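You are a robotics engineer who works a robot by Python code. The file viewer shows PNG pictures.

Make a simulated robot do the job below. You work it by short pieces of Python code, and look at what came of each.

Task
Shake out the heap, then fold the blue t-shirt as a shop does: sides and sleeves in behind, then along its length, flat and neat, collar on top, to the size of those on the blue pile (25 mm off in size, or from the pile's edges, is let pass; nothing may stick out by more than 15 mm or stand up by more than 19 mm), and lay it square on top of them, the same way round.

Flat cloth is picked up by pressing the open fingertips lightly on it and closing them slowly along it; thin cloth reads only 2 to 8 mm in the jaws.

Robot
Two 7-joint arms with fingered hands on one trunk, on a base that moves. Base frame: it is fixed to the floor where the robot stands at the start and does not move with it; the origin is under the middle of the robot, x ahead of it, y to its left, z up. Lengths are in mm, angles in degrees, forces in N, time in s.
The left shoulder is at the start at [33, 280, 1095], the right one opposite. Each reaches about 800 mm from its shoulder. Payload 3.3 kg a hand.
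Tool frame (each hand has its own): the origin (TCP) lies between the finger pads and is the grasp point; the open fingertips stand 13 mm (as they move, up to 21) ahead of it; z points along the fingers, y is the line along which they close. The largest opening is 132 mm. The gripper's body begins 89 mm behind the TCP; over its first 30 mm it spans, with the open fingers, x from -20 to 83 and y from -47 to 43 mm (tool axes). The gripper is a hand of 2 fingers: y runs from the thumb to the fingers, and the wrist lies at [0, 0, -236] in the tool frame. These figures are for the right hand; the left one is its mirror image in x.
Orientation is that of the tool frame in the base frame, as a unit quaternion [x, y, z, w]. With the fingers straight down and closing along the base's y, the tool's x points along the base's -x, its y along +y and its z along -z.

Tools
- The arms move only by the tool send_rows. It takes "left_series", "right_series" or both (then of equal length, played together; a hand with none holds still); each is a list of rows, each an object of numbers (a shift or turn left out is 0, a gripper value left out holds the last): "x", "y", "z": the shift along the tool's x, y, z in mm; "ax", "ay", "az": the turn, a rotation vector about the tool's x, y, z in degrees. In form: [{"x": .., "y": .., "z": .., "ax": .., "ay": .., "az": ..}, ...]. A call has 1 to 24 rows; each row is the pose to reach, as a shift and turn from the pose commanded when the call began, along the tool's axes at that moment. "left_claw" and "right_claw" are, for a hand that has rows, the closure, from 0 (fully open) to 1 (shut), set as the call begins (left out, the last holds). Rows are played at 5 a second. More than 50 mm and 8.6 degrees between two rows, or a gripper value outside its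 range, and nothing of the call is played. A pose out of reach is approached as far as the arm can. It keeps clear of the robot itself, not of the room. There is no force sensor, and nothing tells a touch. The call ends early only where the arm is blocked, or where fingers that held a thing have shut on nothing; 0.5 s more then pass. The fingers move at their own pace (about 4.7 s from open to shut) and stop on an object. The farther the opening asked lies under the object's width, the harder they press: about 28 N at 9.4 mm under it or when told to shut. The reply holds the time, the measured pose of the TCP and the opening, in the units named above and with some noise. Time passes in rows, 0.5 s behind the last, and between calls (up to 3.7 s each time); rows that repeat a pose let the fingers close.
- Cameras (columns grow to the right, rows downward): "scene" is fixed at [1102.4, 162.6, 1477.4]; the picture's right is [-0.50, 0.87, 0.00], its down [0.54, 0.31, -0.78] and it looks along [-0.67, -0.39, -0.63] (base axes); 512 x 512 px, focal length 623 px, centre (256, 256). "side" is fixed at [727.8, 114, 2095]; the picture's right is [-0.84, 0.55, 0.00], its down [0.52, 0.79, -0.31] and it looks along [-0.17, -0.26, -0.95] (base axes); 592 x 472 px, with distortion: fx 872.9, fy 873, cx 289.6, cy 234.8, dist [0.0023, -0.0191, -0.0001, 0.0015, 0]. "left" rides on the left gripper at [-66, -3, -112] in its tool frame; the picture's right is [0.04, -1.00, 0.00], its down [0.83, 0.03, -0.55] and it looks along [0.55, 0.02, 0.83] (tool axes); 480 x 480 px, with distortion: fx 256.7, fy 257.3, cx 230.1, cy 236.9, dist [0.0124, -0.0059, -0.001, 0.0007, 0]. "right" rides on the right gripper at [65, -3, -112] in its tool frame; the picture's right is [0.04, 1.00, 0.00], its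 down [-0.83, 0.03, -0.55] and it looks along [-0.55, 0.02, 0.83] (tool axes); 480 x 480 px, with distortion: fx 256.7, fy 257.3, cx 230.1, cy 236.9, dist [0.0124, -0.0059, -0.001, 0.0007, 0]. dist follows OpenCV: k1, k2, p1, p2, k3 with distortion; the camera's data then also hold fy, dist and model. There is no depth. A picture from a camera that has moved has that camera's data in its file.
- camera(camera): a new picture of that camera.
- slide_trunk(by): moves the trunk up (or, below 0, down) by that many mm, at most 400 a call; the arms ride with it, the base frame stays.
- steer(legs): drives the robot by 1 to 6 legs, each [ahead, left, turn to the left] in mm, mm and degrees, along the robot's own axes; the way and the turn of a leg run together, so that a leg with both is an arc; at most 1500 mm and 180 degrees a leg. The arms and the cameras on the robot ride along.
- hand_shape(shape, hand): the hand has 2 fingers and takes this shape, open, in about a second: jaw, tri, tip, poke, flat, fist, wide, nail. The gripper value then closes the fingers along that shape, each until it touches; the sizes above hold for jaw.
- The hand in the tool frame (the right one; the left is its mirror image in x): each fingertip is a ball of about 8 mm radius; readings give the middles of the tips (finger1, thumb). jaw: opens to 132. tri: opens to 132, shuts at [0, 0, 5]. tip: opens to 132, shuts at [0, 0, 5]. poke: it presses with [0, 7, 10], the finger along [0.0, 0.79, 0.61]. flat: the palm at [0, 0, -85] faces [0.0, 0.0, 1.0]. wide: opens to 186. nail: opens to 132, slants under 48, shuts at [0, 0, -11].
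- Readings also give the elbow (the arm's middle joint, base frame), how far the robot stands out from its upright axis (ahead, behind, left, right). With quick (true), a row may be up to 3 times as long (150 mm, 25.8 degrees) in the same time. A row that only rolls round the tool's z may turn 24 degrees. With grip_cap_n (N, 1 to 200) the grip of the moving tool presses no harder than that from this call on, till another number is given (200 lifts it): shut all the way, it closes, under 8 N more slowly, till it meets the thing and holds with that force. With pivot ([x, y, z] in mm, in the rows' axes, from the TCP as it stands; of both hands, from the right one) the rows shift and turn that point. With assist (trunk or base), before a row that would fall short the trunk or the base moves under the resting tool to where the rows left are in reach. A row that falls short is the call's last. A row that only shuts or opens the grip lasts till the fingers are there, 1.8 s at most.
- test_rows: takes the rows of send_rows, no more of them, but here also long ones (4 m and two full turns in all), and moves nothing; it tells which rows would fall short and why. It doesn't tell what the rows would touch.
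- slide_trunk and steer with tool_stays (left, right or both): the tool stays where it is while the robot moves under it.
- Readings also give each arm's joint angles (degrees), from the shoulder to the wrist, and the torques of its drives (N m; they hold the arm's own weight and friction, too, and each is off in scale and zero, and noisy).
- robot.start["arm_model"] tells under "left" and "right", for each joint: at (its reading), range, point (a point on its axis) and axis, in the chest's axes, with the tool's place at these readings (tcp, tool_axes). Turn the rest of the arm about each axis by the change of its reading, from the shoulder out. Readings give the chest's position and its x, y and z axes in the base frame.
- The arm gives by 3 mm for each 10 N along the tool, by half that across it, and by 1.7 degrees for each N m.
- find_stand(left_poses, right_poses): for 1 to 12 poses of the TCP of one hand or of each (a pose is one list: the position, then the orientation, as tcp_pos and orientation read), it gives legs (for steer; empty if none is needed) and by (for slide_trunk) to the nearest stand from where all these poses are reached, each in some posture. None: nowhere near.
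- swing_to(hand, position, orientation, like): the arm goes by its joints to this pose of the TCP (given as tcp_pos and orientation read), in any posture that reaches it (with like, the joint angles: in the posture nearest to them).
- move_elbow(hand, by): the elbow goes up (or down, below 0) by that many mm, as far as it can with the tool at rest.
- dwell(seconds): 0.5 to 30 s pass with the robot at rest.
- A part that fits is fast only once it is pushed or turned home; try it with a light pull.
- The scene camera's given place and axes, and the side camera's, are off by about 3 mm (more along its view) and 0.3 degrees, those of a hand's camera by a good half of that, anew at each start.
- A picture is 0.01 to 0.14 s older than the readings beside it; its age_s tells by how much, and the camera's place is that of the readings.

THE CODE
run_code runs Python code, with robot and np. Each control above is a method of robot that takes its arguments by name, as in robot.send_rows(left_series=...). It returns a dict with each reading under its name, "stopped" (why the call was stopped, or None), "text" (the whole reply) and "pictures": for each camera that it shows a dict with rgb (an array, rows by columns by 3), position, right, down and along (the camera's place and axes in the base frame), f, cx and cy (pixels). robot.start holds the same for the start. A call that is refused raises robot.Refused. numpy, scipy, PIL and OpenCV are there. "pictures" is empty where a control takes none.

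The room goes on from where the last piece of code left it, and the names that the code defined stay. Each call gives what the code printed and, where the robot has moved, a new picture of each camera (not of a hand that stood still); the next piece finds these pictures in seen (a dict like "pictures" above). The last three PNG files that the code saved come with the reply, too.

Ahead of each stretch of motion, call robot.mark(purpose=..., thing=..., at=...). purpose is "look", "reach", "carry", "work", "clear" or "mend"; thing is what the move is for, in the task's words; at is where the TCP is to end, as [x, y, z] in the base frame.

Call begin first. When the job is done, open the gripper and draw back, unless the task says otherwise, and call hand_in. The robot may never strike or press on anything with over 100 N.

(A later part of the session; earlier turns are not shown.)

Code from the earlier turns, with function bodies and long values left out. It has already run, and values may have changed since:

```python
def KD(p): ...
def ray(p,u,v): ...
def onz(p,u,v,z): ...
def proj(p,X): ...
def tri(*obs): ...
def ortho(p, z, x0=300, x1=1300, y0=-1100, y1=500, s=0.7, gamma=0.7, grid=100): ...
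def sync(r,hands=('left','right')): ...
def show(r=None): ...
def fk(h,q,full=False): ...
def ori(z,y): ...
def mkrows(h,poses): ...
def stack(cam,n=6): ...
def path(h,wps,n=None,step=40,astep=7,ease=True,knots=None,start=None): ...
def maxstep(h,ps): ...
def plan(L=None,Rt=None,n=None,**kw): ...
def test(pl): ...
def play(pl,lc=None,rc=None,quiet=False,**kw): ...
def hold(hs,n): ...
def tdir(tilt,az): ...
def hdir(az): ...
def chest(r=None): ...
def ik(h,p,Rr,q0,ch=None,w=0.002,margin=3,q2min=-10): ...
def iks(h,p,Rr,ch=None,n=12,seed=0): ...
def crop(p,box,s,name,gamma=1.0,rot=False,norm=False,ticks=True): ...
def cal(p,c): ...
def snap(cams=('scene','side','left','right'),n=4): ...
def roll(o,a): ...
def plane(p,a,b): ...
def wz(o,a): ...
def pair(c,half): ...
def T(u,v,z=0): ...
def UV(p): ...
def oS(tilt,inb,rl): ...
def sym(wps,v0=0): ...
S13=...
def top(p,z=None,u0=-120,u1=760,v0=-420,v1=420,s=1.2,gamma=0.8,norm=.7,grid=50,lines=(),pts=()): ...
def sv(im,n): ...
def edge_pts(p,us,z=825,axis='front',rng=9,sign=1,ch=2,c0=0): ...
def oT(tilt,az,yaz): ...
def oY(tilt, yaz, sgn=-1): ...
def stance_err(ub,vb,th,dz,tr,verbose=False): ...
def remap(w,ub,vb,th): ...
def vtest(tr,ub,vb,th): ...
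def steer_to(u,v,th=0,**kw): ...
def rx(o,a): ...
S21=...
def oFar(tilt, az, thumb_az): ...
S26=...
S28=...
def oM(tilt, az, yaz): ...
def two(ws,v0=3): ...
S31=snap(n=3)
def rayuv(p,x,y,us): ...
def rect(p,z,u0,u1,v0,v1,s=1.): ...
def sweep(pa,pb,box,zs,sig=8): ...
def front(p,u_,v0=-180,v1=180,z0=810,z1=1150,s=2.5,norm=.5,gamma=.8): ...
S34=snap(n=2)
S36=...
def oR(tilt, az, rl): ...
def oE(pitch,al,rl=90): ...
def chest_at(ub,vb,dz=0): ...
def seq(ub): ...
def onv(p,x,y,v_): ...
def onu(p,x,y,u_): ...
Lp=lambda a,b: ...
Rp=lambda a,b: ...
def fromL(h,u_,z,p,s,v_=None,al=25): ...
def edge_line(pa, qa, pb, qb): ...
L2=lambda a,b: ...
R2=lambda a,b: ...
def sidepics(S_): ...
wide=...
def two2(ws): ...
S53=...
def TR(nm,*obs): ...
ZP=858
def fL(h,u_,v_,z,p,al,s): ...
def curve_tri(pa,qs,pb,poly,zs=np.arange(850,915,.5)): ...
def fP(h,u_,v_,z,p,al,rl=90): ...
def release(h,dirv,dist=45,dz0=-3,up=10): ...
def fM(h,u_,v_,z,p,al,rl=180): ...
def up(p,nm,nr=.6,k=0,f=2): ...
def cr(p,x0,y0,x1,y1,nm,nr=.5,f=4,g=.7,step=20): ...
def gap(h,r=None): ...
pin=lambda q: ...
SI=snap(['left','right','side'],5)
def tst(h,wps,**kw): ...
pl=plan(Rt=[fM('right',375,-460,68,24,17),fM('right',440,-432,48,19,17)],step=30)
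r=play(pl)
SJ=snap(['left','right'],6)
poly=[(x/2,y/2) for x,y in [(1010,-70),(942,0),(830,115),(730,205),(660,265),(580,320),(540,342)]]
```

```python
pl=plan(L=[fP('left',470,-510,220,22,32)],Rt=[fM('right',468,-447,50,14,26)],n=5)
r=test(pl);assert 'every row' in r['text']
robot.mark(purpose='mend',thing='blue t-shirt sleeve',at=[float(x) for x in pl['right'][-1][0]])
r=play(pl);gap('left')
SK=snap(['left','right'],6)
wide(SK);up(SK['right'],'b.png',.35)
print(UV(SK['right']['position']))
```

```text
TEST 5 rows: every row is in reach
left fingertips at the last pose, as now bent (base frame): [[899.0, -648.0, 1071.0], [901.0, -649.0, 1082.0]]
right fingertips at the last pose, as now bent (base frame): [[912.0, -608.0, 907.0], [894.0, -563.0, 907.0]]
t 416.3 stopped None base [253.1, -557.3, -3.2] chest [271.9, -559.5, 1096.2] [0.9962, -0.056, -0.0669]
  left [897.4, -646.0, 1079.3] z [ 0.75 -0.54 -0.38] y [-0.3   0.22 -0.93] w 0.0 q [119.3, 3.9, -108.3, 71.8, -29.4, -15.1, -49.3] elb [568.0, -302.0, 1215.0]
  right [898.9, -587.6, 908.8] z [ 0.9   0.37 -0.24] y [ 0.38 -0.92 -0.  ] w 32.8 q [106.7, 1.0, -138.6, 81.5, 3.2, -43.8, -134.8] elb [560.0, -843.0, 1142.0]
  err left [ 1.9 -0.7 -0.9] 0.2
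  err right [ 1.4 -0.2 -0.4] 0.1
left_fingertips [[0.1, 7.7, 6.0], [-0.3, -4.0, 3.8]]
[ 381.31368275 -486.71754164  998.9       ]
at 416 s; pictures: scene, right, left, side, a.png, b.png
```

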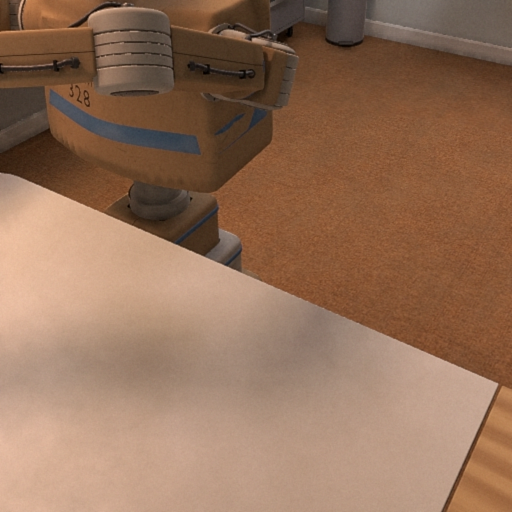

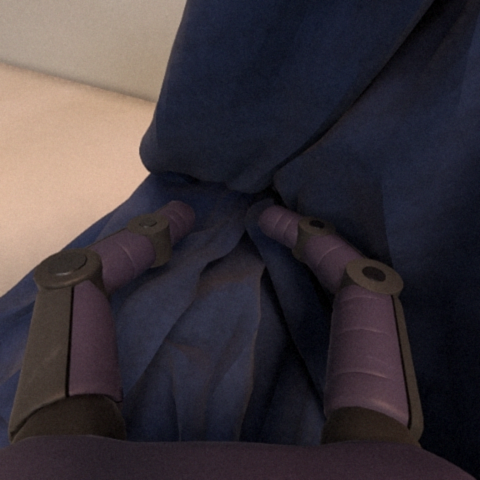

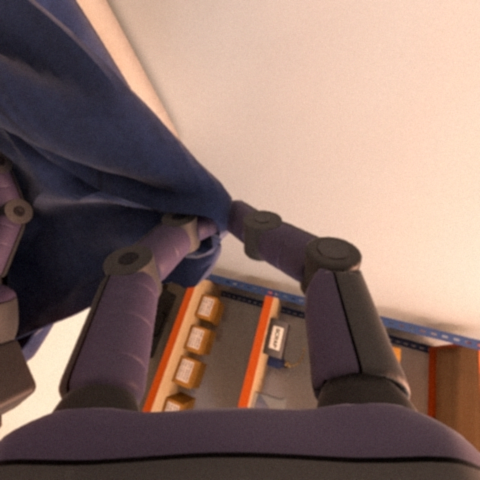

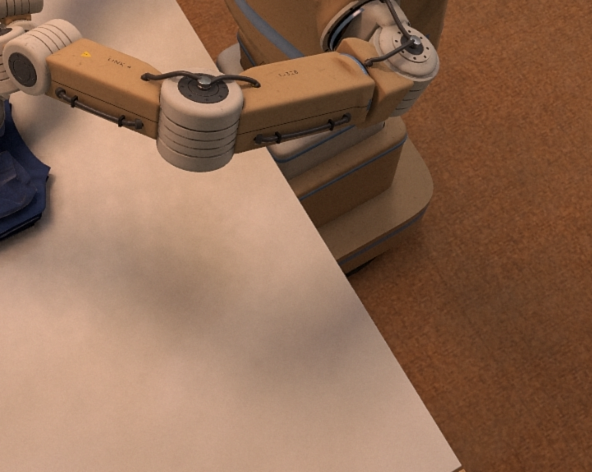

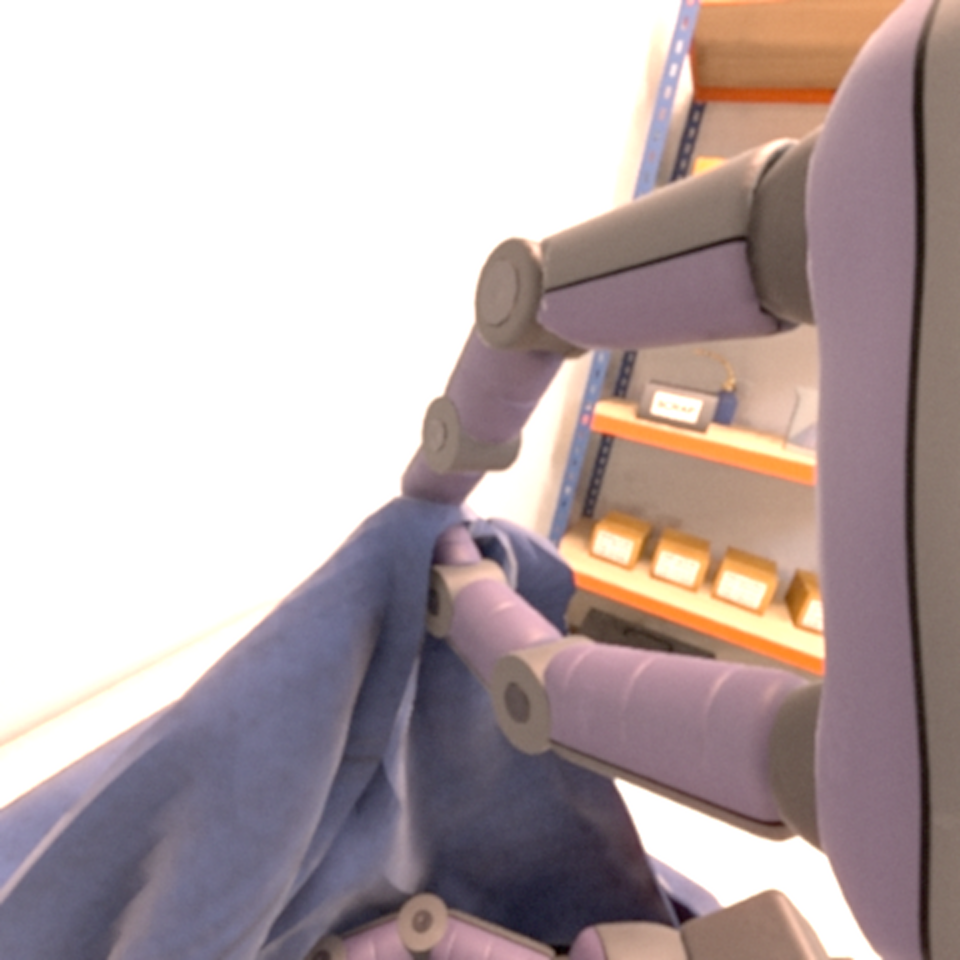

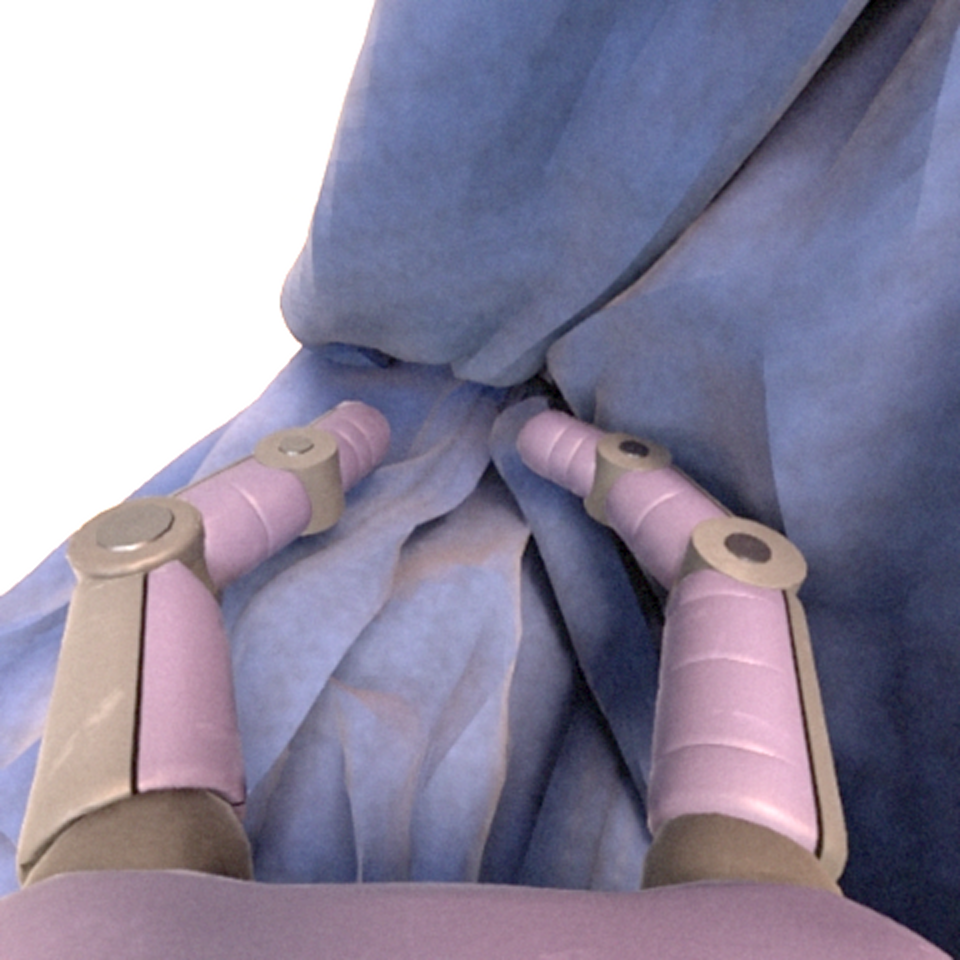

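```python
for nm,q in [('footR',(252,192)),('edge',(272,172)),('edge2',(305,147)),('footM',(227,184)),('footL',(152,172)),('bk',(275,180))]:
    print(nm,[(z,UV(onz(SK['right'],*q,ZP+z)).round(0)[:2].tolist()) for z in (25,35,45,55,65,80)])
TR('bk',(SK['right'],275,181),(SJ['right'],291,166))
TR('rt',(SK['right'],247,221),(SJ['right'],271,188))
TR('foot',(SK['right'],252,192),(SJ['right'],264,171))
poly=[(x/2,y/2) for x,y in [(868,0),(790,110),(710,205),(650,265),(590,310),(548,345),(540,370),(505,386)]]
curve_tri(SK['left'],[Lp(*q) for q in [(383,765),(345,830),(310,880),(280,925),(262,957)]],SK['right'],poly,np.arange(ZP,ZP+220,.5))
```

```text
footR [(25, [525.0, -437.0]), (35, [512.0, -442.0]), (45, [500.0, -446.0]), (55, [488.0, -450.0]), (65, [475.0, -454.0]), (80, [457.0, -461.0])]
edge [(25, [556.0, -441.0]), (35, [541.0, -445.0]), (45, [526.0, -449.0]), (55, [511.0, -453.0]), (65, [496.0, -457.0]), (80, [473.0, -463.0])]
edge2 [(25, [609.0, -454.0]), (35, [590.0, -456.0]), (45, [570.0, -459.0]), (55, [550.0, -462.0]), (65, [531.0, -465.0]), (80, [501.0, -469.0])]
footM [(25, [524.0, -417.0]), (35, [512.0, -423.0]), (45, [500.0, -429.0]), (55, [487.0, -435.0]), (65, [475.0, -441.0]), (80, [457.0, -450.0])]
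footL [(25, [509.0, -360.0]), (35, [498.0, -371.0]), (45, [487.0, -381.0]), (55, [476.0, -392.0]), (65, [465.0, -403.0]), (80, [449.0, -420.0])]
bk [(25, [547.0, -447.0]), (35, [533.0, -451.0]), (45, [519.0, -454.0]), (55, [504.0, -457.0]), (65, [490.0, -461.0]), (80, [469.0, -466.0])]
bk [ 517. -454.   39.] [5.4, 5.4]
rt [ 502. -444.   20.] [1.0, 1.0]
foot [ 540. -432.    8.] [3.1, 3.1]
(97.0, 191.5) [ 469. -501.  137.] 50.9
(64.5, 172.5) [ 472. -489.  122.] 0.6
(39.5, 155.0) [ 477. -482.  106.] 0.5
(17.0, 140.0) [ 480. -475.   94.] 0.5
(1.0, 131.0) [ 481. -470.   86.] 0.4
at 416 s; pictures: none, as the robot has not moved
```

```python
pl=plan(Rt=[fM('right',490,-444,54,14,26),fM('right',507,-436,54,14,26)],n=5)
r=test(pl);assert 'every row' in r['text']
robot.mark(purpose='mend',thing='blue t-shirt sleeve',at=[float(x) for x in pl['right'][-1][0]])
r=play(pl);gap('left')
SL=snap(['left','right'],6)
wide(SL);up(SL['right'],'b.png',.35)
```

```text
TEST 5 rows: every row is in reach
right fingertips at the last pose, as now bent (base frame): [[952.0, -600.0, 911.0], [933.0, -554.0, 911.0]]
t 417.8 stopped None base [253.1, -557.3, -3.2] chest [271.9, -559.4, 1097.6] [0.9962, -0.056, -0.0664]
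  left [897.5, -645.9, 1079.2] z [ 0.75 -0.54 -0.38] y [-0.31  0.22 -0.93] w 0.0 q [119.1, 3.9, -108.4, 71.9, -29.3, -15.3, -49.3] elb [569.0, -302.0, 1216.0]
  right [938.7, -578.8, 912.6] z [ 0.9   0.37 -0.24] y [ 0.38 -0.92 -0.  ] w 32.8 q [99.7, 0.2, -130.8, 66.6, 1.7, -34.1, -142.5] elb [563.0, -836.0, 1110.0]
  err right [ 1.6  0.  -0.6] 0.2
left_fingertips [[0.1, 7.7, 6.0], [-0.3, -4.0, 3.8]]
at 427 s; pictures: scene, right, side, a.png, b.png
```

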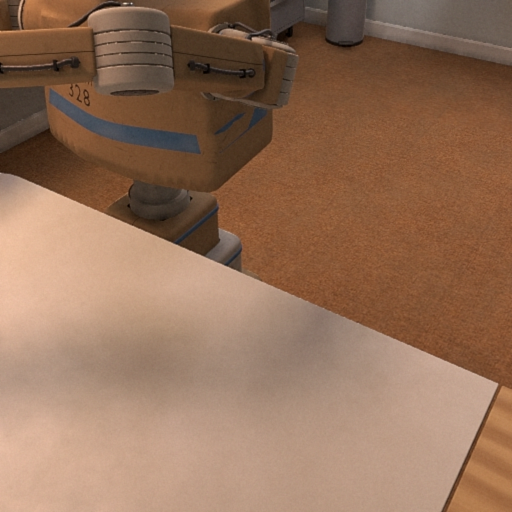

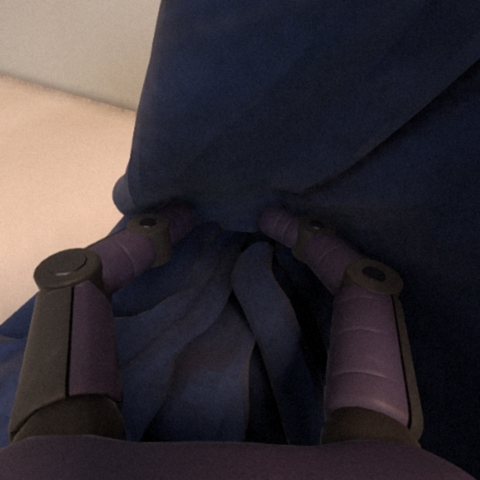

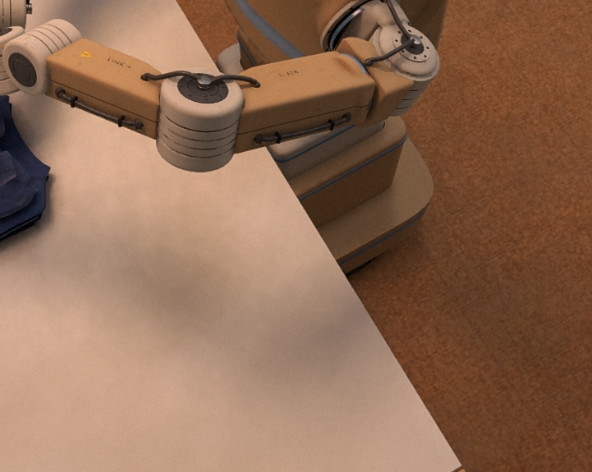

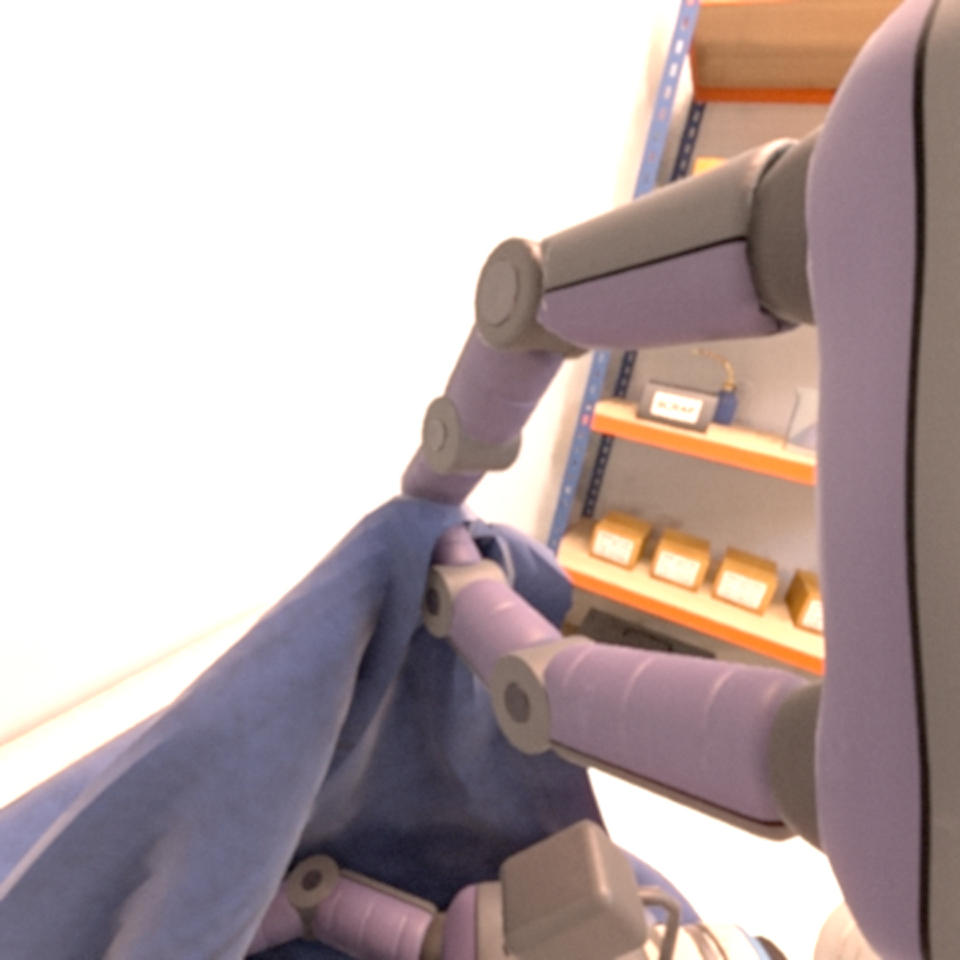

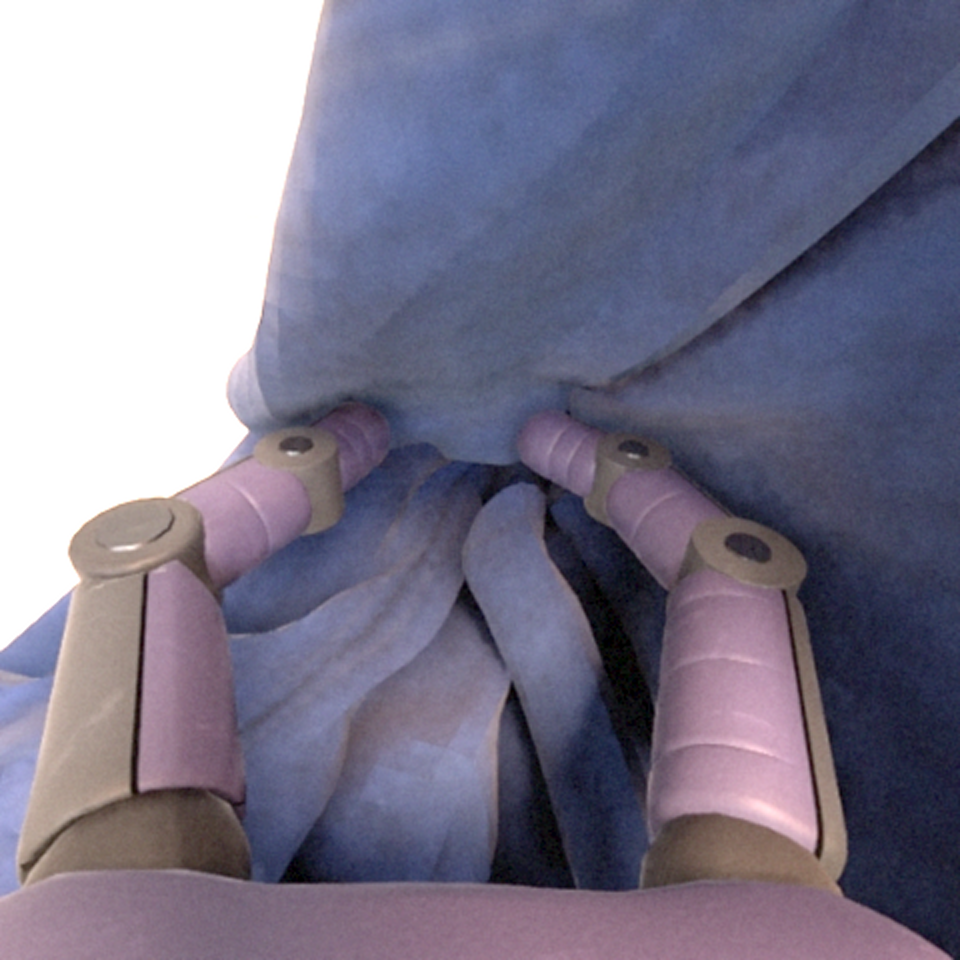

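```python
rows=path('right',[fM('right',512,-438,53,14,26)],n=3);rows+=[rows[-1]]*5
robot.mark(purpose='mend',thing='blue t-shirt sleeve',at=[float(x) for x in rows[-1][0]])
r=play({'right':rows},rc=1.0);gap('left');gap('right')
SL=snap(['right'],5)
up(SL['right'],'b.png',.35)
```

```text
t 430.4 stopped None base [253.1, -557.3, -3.2] chest [271.9, -559.4, 1097.6] [0.9962, -0.056, -0.0664]
  left [897.5, -645.9, 1079.3] z [ 0.75 -0.54 -0.38] y [-0.3   0.22 -0.93] w 0.0 q [119.2, 3.9, -108.4, 71.9, -29.3, -15.3, -49.3] elb [569.0, -302.0, 1216.0]
  right [943.5, -580.8, 911.3] z [ 0.9   0.37 -0.24] y [ 0.38 -0.92 -0.  ] w 0.0 q [99.1, 0.0, -131.1, 64.8, 2.2, -32.8, -142.5] elb [563.0, -835.0, 1107.0]
  err right [ 1.5  0.3 -0.9] 0.2
left_fingertips [[0.1, 7.7, 6.0], [-0.3, -4.0, 3.8]]
right_fingertips [[0.4, 9.8, 6.7], [-0.2, -7.5, 6.1]]
at 434 s; pictures: scene, right, side, b.png
```

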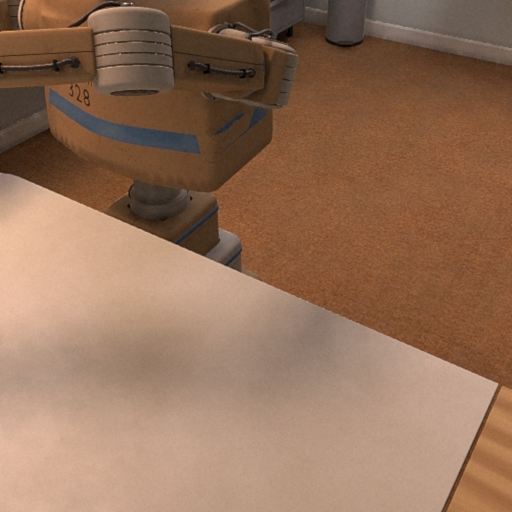

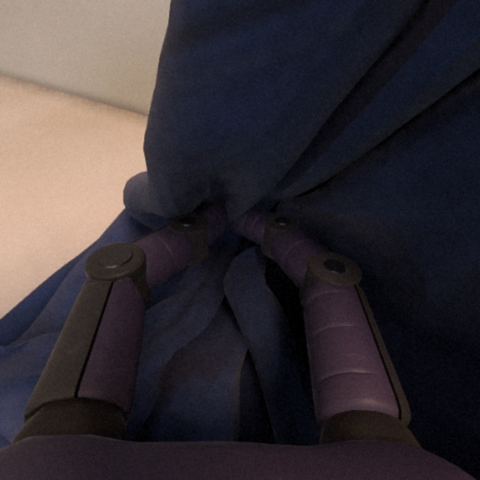

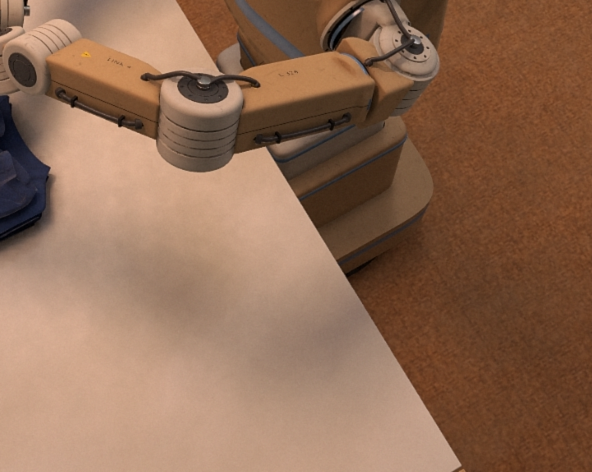

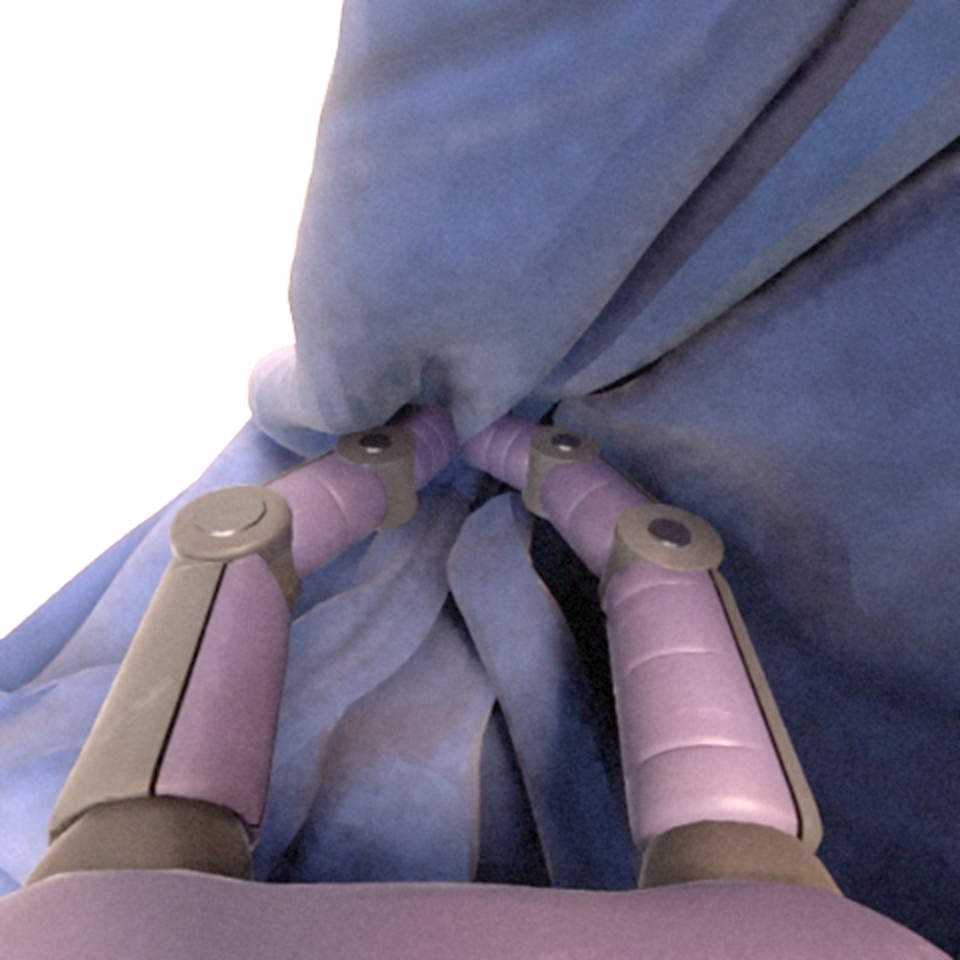

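```python
pl=plan(Rt=[fM('right',494,-458,54,14,17),fM('right',472,-484,48,14,7)],n=8)
r=test(pl);assert 'every row' in r['text']
robot.mark(purpose='mend',thing='blue t-shirt sleeve',at=[float(x) for x in pl['right'][-1][0]])
r=play(pl);gap('left');gap('right')
SM=snap(['left','right'],5)
wide(SM);up(SM['right'],'b.png',.35)
```

```text
TEST 8 rows: every row is in reach
right fingertips at the last pose, as now bent (base frame): [[907.0, -632.0, 905.0], [905.0, -616.0, 905.0]]
t 441.9 stopped None base [253.1, -557.3, -3.2] chest [271.7, -559.4, 1097.6] [0.9962, -0.056, -0.0663]
  left [897.4, -645.9, 1079.3] z [ 0.75 -0.54 -0.37] y [-0.3   0.22 -0.93] w 0.0 q [119.1, 3.9, -108.4, 71.9, -29.3, -15.2, -49.3] elb [569.0, -302.0, 1216.0]
  right [899.9, -623.0, 906.8] z [ 0.97  0.06 -0.25] y [ 0.06 -1.   -0.  ] w 0.0 q [95.9, 2.6, -115.1, 79.4, -23.9, -62.0, -133.0] elb [563.0, -844.0, 1098.0]
  err right [ 1.1 -0.  -0.4] 0.4
left_fingertips [[0.1, 7.7, 6.0], [-0.3, -4.0, 3.8]]
right_fingertips [[0.4, 9.8, 6.7], [-0.2, -7.5, 6.1]]
at 442 s; pictures: scene, right, side, a.png, b.png
```

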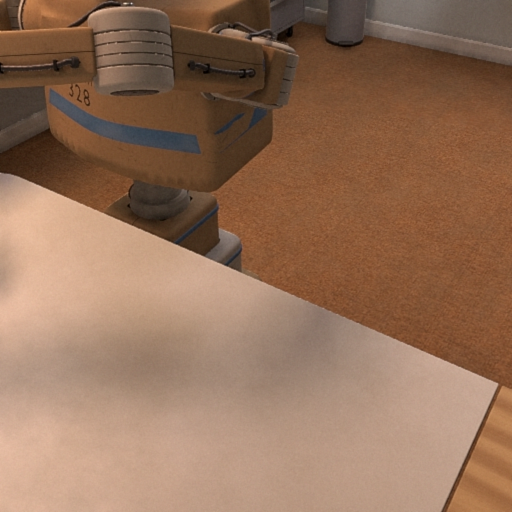

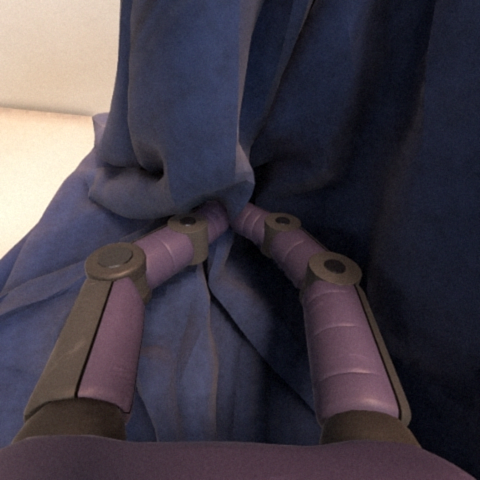

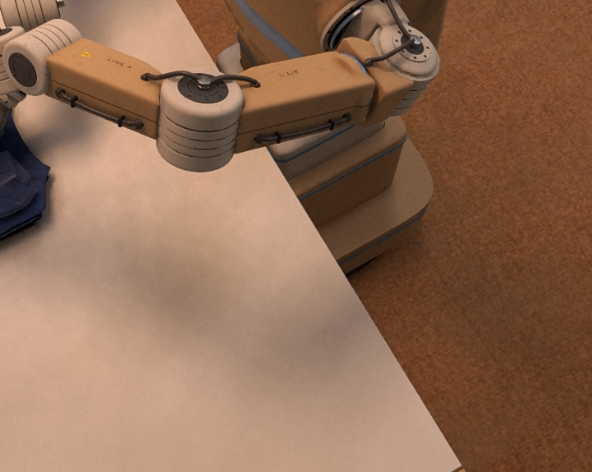

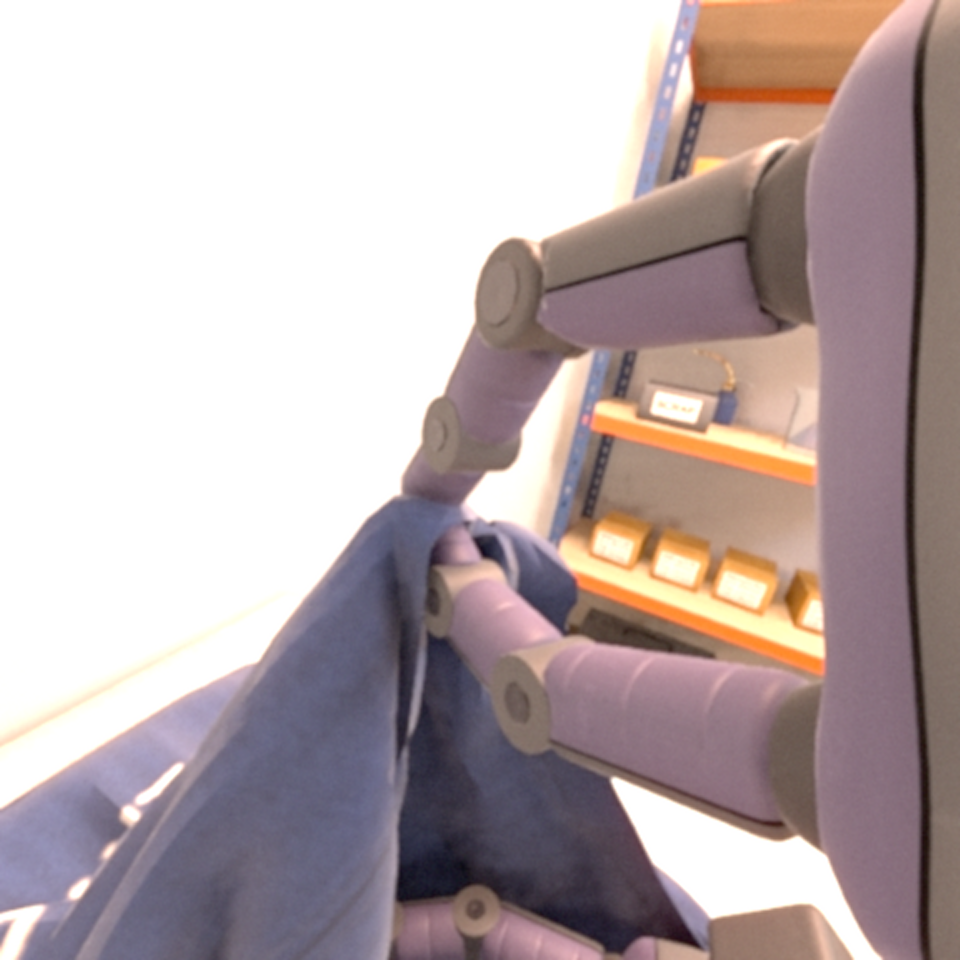

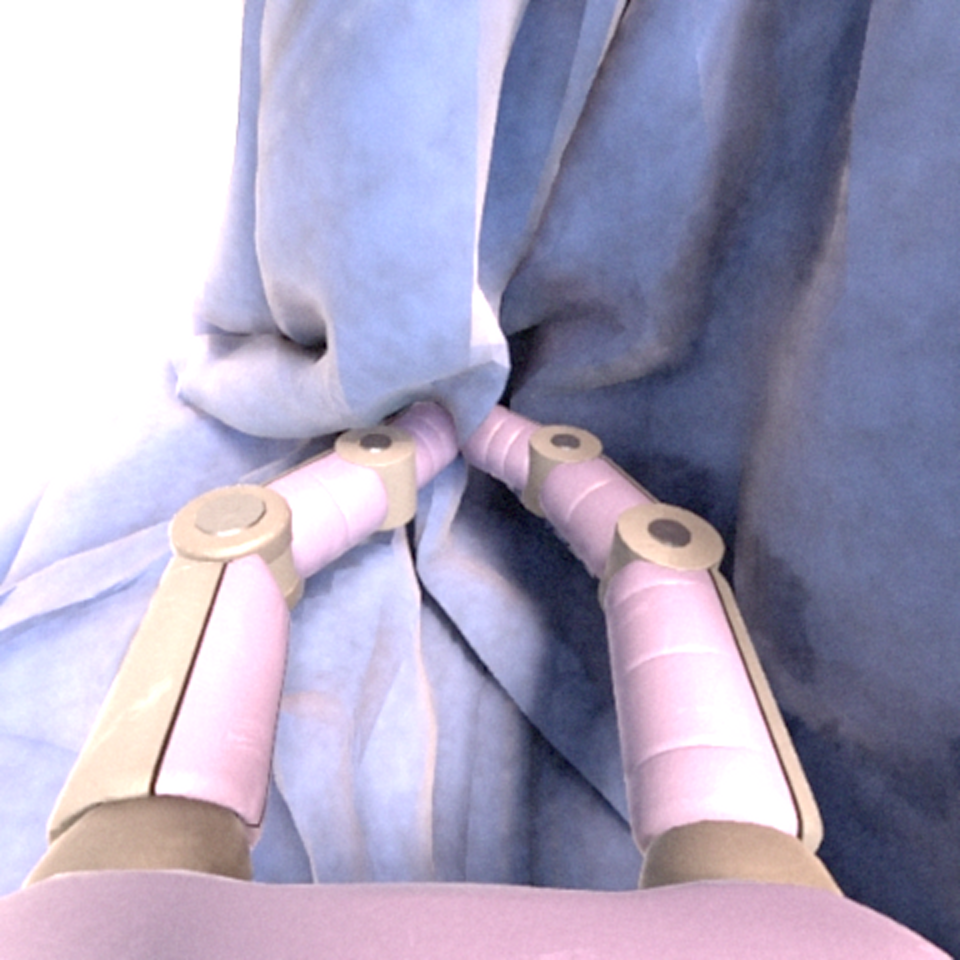

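```python
cr(SM['right'],40,60,280,260,'a.png',.55,5,g=.9)
cr(dict(rgb=np.ascontiguousarray(np.rot90(SM['left']['rgb'],1))),0,300,240,480,'b.png',.55,5,g=.9)
for nm,q in [('F_L',(94,116)),('lobe',(86,185)),('bot',(60,190)),('foot',(140,218))]:
    print(nm,[(z,UV(onz(SM['right'],*q,ZP+z)).round(0)[:2].tolist()) for z in (10,20,30,40,50)])
for nm,q in [('far1',(0,808)),('far2',(130,730)),('far3',(250,667)),('txt1',(178,768)),('txt2',(130,815)),('txt3',(78,888)),('txt4',(30,910))]:
    print(nm,[(z,UV(onz(SM['left'],*Lp(*q),ZP+z)).round(0)[:2].tolist()) for z in (20,30,40,50)])
TR('F_L',(SM['right'],94,116),(SI['right'],176,14))
```

```text
F_L [(10, [648.0, -307.0]), (20, [627.0, -322.0]), (30, [606.0, -336.0]), (40, [585.0, -350.0]), (50, [564.0, -365.0])]
lobe [(10, [530.0, -360.0]), (20, [518.0, -371.0]), (30, [506.0, -381.0]), (40, [494.0, -391.0]), (50, [483.0, -401.0])]
bot [(10, [520.0, -344.0]), (20, [509.0, -356.0]), (30, [498.0, -367.0]), (40, [487.0, -379.0]), (50, [476.0, -390.0])]
foot [(10, [501.0, -416.0]), (20, [491.0, -422.0]), (30, [482.0, -428.0]), (40, [472.0, -433.0]), (50, [463.0, -439.0])]
far1 [(20, [646.0, -478.0]), (30, [636.0, -475.0]), (40, [627.0, -472.0]), (50, [618.0, -468.0])]
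far2 [(20, [645.0, -535.0]), (30, [635.0, -530.0]), (40, [626.0, -524.0]), (50, [617.0, -518.0])]
far3 [(20, [636.0, -608.0]), (30, [627.0, -600.0]), (40, [618.0, -591.0]), (50, [609.0, -583.0])]
txt1 [(20, [604.0, -533.0]), (30, [596.0, -528.0]), (40, [589.0, -522.0]), (50, [581.0, -517.0])]
txt2 [(20, [599.0, -505.0]), (30, [591.0, -501.0]), (40, [584.0, -497.0]), (50, [576.0, -492.0])]
txt3 [(20, [585.0, -476.0]), (30, [578.0, -473.0]), (40, [571.0, -470.0]), (50, [564.0, -466.0])]
txt4 [(20, [591.0, -462.0]), (30, [584.0, -460.0]), (40, [577.0, -457.0]), (50, [570.0, -454.0])]
F_L [ 612. -335.   33.] [5.1, 5.1]
at 442 s; pictures: a.png, b.png
```

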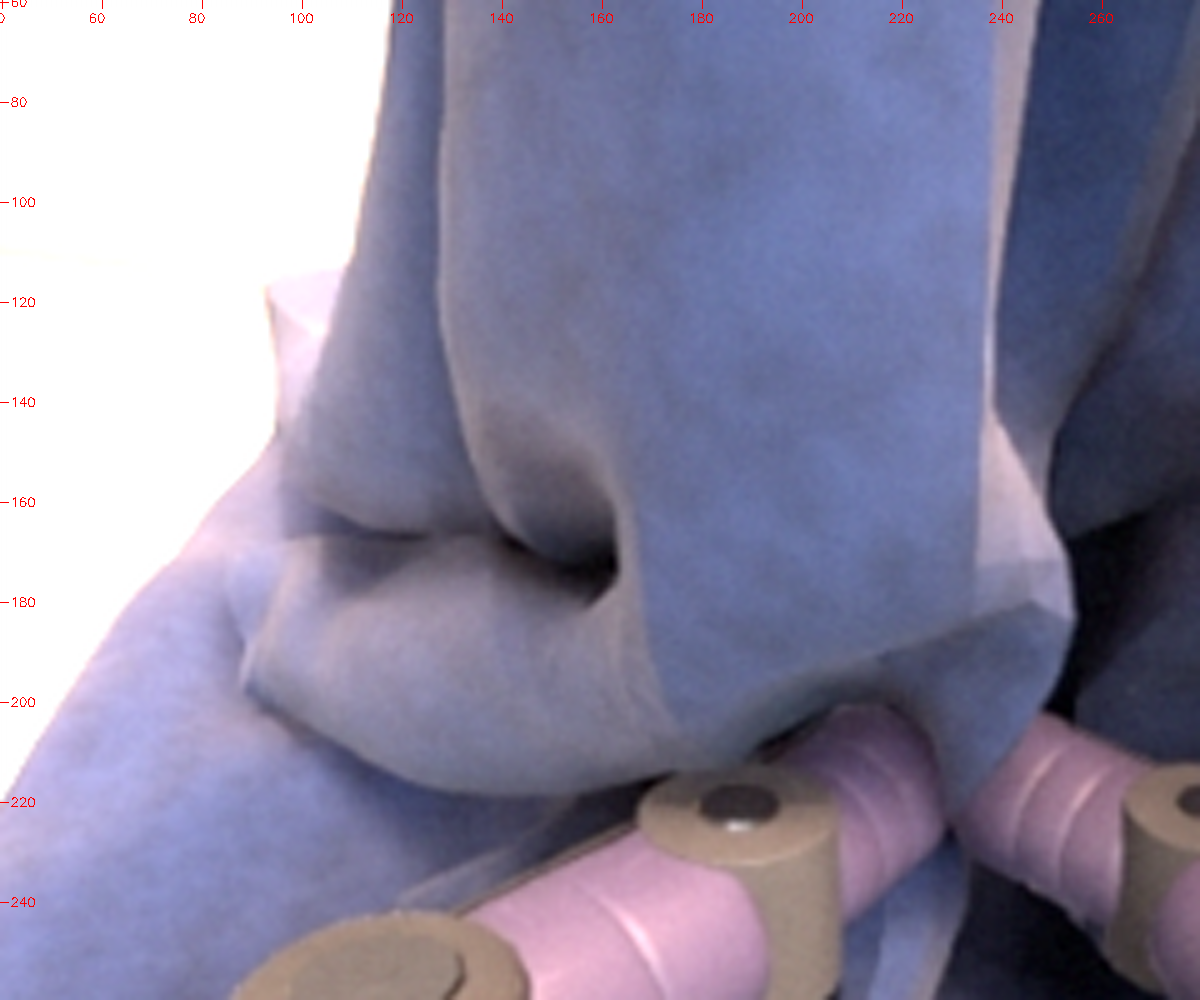

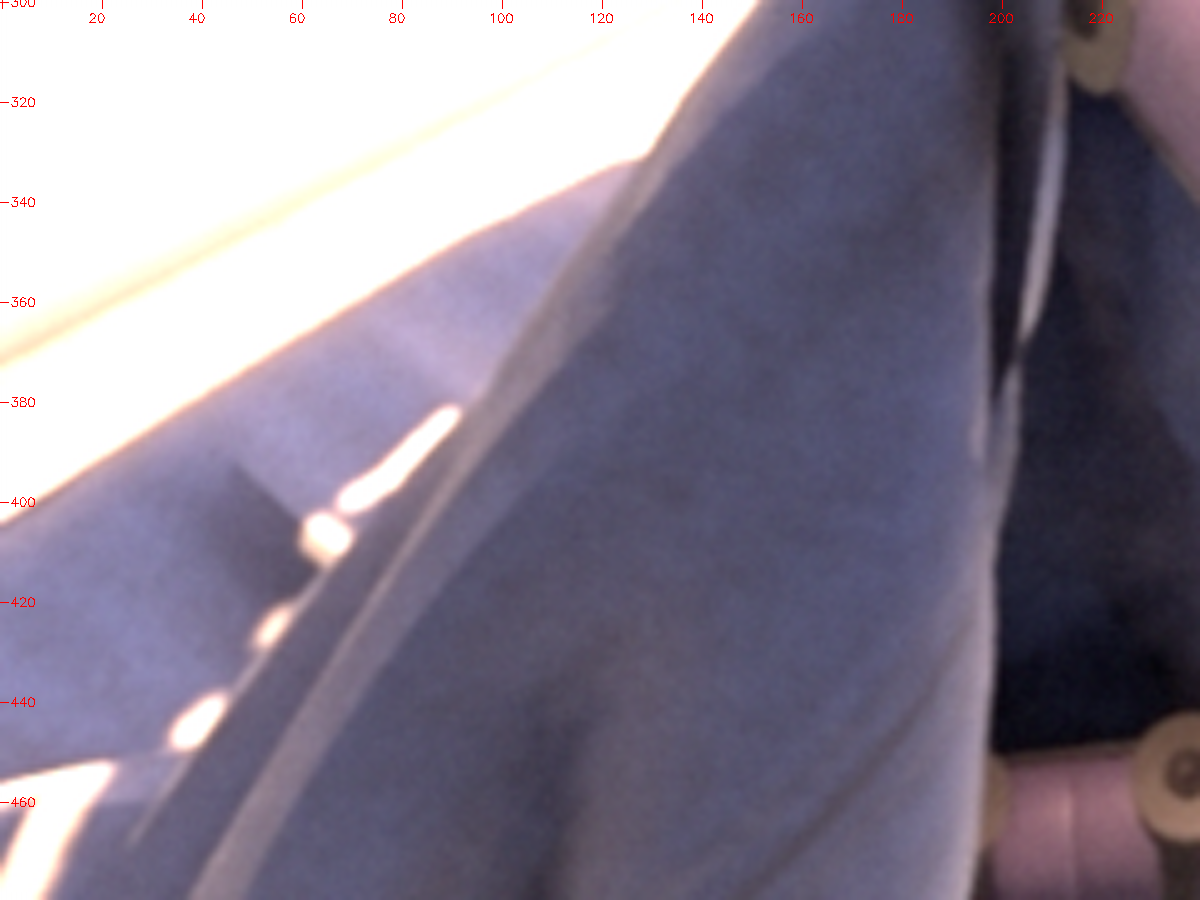

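```python
import os,time
for k,v in list(globals().items()):
    if isinstance(v,dict):
        if 'rgb' in v: print(k,'pic',np.round(v['position']))
        elif any(isinstance(x,dict) and 'rgb' in x for x in v.values()): print(k,{c:UV(np.array(x['position'])).round(0).tolist() if c in('left','right') else '' for c,x in v.items() if isinstance(x,dict) and 'rgb' in x})
print(sorted(os.listdir('.'))[:80])
```

```text
seen {'scene': '', 'right': [377.0, -492.0, 997.0], 'left': [415.0, -398.0, 1123.0], 'side': ''}
S0 {'scene': '', 'right': [-238.0, -107.0, 1198.0], 'left': [-61.0, 134.0, 1196.0], 'side': ''}
S1 {'scene': '', 'right': [-37.0, -366.0, 1198.0], 'left': [156.0, -137.0, 1196.0], 'side': ''}
S2 {'left': [324.0, -123.0, 1074.0]}
S3 {'scene': '', 'right': [-36.0, -366.0, 1198.0], 'left': [352.0, -129.0, 996.0], 'side': ''}
S5 {'scene': '', 'side': '', 'left': [168.0, -15.0, 1386.0], 'right': [-18.0, -431.0, 1141.0]}
sd pic [ 728.  114. 2095.]
rt pic [ 768. -835. 1049.]
lf pic [ 824. -399.  981.]
S6 {'scene': '', 'side': '', 'right': [243.0, -288.0, 1069.0]}
S7 {'scene': '', 'right': [210.0, -144.0, 1064.0]}
S8 {'scene': '', 'side': '', 'left': [80.0, 194.0, 1120.0], 'right': [125.0, -283.0, 1570.0]}
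S9 {'scene': '', 'side': '', 'left': [8.0, 101.0, 1070.0]}
S10 {'left': [109.0, -3.0, 1116.0], 'side': ''}
S11 {'left': [130.0, -1.0, 1112.0]}
S12 {'scene': '', 'side': '', 'left': [114.0, 98.0, 1571.0], 'right': [113.0, -423.0, 1570.0]}
S13 {'scene': '', 'side': ''}
S14 {'scene': '', 'side': '', 'left': [426.0, 200.0, 925.0], 'right': [425.0, -209.0, 926.0]}
S15 {'scene': '', 'side': '', 'left': [303.0, 232.0, 1130.0], 'right': [304.0, -242.0, 1131.0]}
S16 {'left': [-26.0, 206.0, 1017.0], 'right': [324.0, 139.0, 952.0], 'scene': ''}
S17 {'left': [-25.0, 204.0, 947.0], 'right': [340.0, 147.0, 886.0], 'scene': ''}
sdc pic [ 728.  114. 2095.]
scc pic [1102.  163. 1477.]
S18 {'left': [-25.0, 209.0, 943.0], 'right': [334.0, 153.0, 884.0], 'scene': ''}
S19 {'scene': '', 'side': '', 'left': [-25.0, 90.0, 962.0], 'right': [386.0, -70.0, 943.0]}
S20 {'scene': '', 'side': '', 'left': [-27.0, 100.0, 960.0], 'right': [394.0, -140.0, 940.0]}
S21 {'scene': '', 'side': '', 'left': [22.0, 125.0, 1095.0], 'right': [346.0, 6.0, 1112.0]}
S22 {'scene': '', 'side': '', 'left': [329.0, -166.0, 966.0], 'right': [-19.0, -217.0, 1015.0]}
S23 {'left': [393.0, -157.0, 881.0], 'right': [-19.0, -241.0, 946.0], 'side': ''}
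S24 {'left': [411.0, -150.0, 883.0], 'right': [-19.0, -224.0, 947.0], 'side': ''}
S25 {'scene': '', 'side': '', 'left': [536.0, 125.0, 966.0], 'right': [-20.0, -77.0, 959.0]}
S26 {'scene': '', 'side': '', 'left': [501.0, 138.0, 1098.0], 'right': [10.0, -96.0, 1088.0]}
S27 {'scene': '', 'side': '', 'left': [153.0, 186.0, 986.0], 'right': [154.0, -185.0, 987.0]}
S28 {'side': '', 'scene': ''}
S29 {'scene': '', 'side': '', 'left': [454.0, 198.0, 953.0], 'right': [455.0, -193.0, 955.0]}
S30 {'left': [452.0, 174.0, 870.0], 'right': [475.0, -171.0, 870.0]}
S31 {'scene': '', 'side': '', 'left': [258.0, 243.0, 1104.0], 'right': [259.0, -237.0, 1124.0]}
S32 {'scene': '', 'side': '', 'left': [122.0, 204.0, 920.0], 'right': [108.0, -199.0, 920.0]}
S33 {'scene': '', 'side': '', 'left': [72.0, 210.0, 901.0], 'right': [72.0, -203.0, 901.0]}
P {'scene': '', 'side': '', 'left': [72.0, 210.0, 901.0], 'right': [72.0, -203.0, 901.0]}
P2 {'scene': '', 'side': '', 'left': [140.0, 193.0, 922.0], 'right': [134.0, -221.0, 923.0]}
S34 {'scene': '', 'side': '', 'left': [300.0, 201.0, 1099.0], 'right': [301.0, -210.0, 1106.0]}
S35 {'scene': '', 'side': '', 'left': [258.0, 236.0, 1124.0], 'right': [259.0, -244.0, 1138.0]}
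S_ {'side': '', 'scene': ''}
S36 {'side': '', 'scene': ''}
S37 {'scene': '', 'side': '', 'left': [277.0, 226.0, 1118.0], 'right': [278.0, -252.0, 1135.0]}
S38 {'scene': '', 'side': '', 'left': [140.0, 193.0, 922.0], 'right': [134.0, -221.0, 923.0]}
S39 {'scene': '', 'side': '', 'left': [95.0, 193.0, 896.0], 'right': [92.0, -222.0, 896.0]}
S40 {'scene': '', 'side': '', 'left': [107.0, 166.0, 897.0], 'right': [104.0, -194.0, 897.0]}
S41 {'scene': '', 'side': '', 'left': [38.0, 229.0, 915.0], 'right': [32.0, -242.0, 915.0]}
S42 {'left': [-140.0, 225.0, 872.0], 'right': [-139.0, -242.0, 873.0]}
S43 {'left': [-70.0, 201.0, 869.0], 'right': [-69.0, -218.0, 871.0]}
l2 pic [406.  95. 869.]
S44 {'left': [-53.0, 199.0, 913.0], 'right': [-53.0, -215.0, 914.0]}
S45 {'left': [-58.0, 202.0, 899.0], 'right': [-57.0, -218.0, 900.0]}
S46 {'left': [-8.0, 198.0, 1002.0], 'right': [-8.0, -214.0, 1002.0], 'scene': ''}
S47 {'scene': '', 'side': '', 'left': [169.0, 203.0, 1212.0], 'right': [169.0, -219.0, 1213.0]}
S48 {'scene': '', 'side': ''}
S49 {'left': [504.0, -246.0, 1213.0], 'right': [506.0, -668.0, 1213.0], 'side': ''}
S50 {'left': [433.0, -266.0, 1077.0], 'right': [439.0, -681.0, 1076.0]}
S51 {'left': [337.0, -278.0, 965.0], 'right': [345.0, -681.0, 965.0]}
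S52 {'left': [256.0, -280.0, 987.0], 'right': [260.0, -677.0, 987.0]}
S53 {'left': [398.0, -296.0, 1135.0], 'right': [400.0, -655.0, 1135.0]}
a2 pic [ 685. -534. 1063.]
b2 pic [ 680. -802.  987.]
a3 pic [ 842. -430. 1135.]
b3 pic [ 821. -789. 1135.]
S54 {'left': [330.0, -264.0, 989.0], 'right': [271.0, -705.0, 954.0]}
a4 pic [ 776. -394.  989.]
b4 pic [ 690. -831.  954.]
S55 {'left': [396.0, -285.0, 987.0], 'right': [320.0, -686.0, 975.0]}
S56 {'left': [476.0, -381.0, 1149.0], 'right': [368.0, -718.0, 1040.0]}
S57 {'left': [476.0, -381.0, 1149.0], 'right': [368.0, -718.0, 1040.0], 'side': ''}
S58 {'left': [378.0, -266.0, 981.0], 'right': [312.0, -692.0, 976.0]}
S59 {'left': [373.0, -254.0, 978.0], 'right': [350.0, -704.0, 1049.0]}
S60 {'right': [350.0, -704.0, 1049.0]}
S61 {'left': [307.0, -326.0, 1056.0], 'right': [469.0, -578.0, 1142.0]}
S62 {'left': [248.0, -409.0, 1063.0], 'right': [469.0, -579.0, 1142.0]}
a1 pic [ 749. -455. 1056.]
S63 {'left': [404.0, -501.0, 1007.0]}
S64 {'left': [288.0, -494.0, 1088.0]}
S65 {'left': [288.0, -494.0, 1088.0], 'right': [490.0, -564.0, 1161.0]}
S66 {'left': [433.0, -506.0, 998.0]}
S67 {'left': [447.0, -435.0, 998.0]}
S {'left': [268.0, -458.0, 1085.0], 'right': [478.0, -565.0, 1139.0], 'side': ''}
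SA {'left': [268.0, -458.0, 1085.0], 'right': [478.0, -565.0, 1139.0], 'side': ''}
SB {'left': [300.0, -369.0, 986.0], 'right': [478.0, -565.0, 1139.0], 'side': ''}
SC {'left': [308.0, -301.0, 1001.0], 'right': [478.0, -564.0, 1139.0], 'side': ''}
SD {'left': [310.0, -279.0, 1010.0], 'right': [313.0, -694.0, 977.0], 'side': ''}
SE {'left': [320.0, -294.0, 1051.0], 'right': [310.0, -702.0, 989.0], 'side': ''}
SF {'left': [351.0, -329.0, 1099.0], 'right': [304.0, -711.0, 999.0], 'side': ''}
SG {'left': [435.0, -406.0, 1122.0], 'right': [312.0, -698.0, 976.0], 'side': ''}
SH {'left': [419.0, -396.0, 1113.0], 'right': [283.0, -681.0, 973.0]}
SI {'left': [419.0, -395.0, 1113.0], 'right': [252.0, -502.0, 1082.0], 'side': ''}
SJ {'left': [419.0, -395.0, 1113.0], 'right': [356.0, -454.0, 1005.0]}
SK {'left': [415.0, -398.0, 1123.0], 'right': [381.0, -487.0, 999.0]}
SL {'right': [425.0, -477.0, 1002.0]}
SM {'left': [415.0, -398.0, 1123.0], 'right': [377.0, -492.0, 997.0]}
['.link', '.mark', '.new', '.shown', 'a.png', 'b.png', 'c.png', 'now.json', 'o_right.png', 'o_scene.png', 'o_side.png', 'pics', 'printed.txt', 's0_left.png', 's0_right.png', 's0_scene.png', 's0_side.png']
at 442 s; pictures: none, as the robot has not moved
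```

```python
ims=[top(X['side'],u0=-120,u1=760,v0=-460,v1=460,s=.8,norm=.6) for X in (S13,S21,S26,S28)]
sv(np.vstack([np.hstack(ims[:2]),np.hstack(ims[2:])]),'a.png')
ims=[top(X['side'],u0=-60,u1=700,v0=-250,v1=250,s=1.0,norm=.6) for X in (S31,S34,S36)]
sv(np.hstack(ims),'b.png')
a=top(S53['left'],z=ZP+25,u0=280,u1=700,v0=-480,v1=-280,s=2.2,norm=.5,lines=(-339,));b=top(S53['right'],z=ZP+25,u0=280,u1=700,v0=-680,v1=-480,s=2.2,norm=.45,lines=(-610,))
sv(np.hstack([a,b]),'c.png')
```

```text
at 442 s; pictures: a.png, b.png, c.png
```

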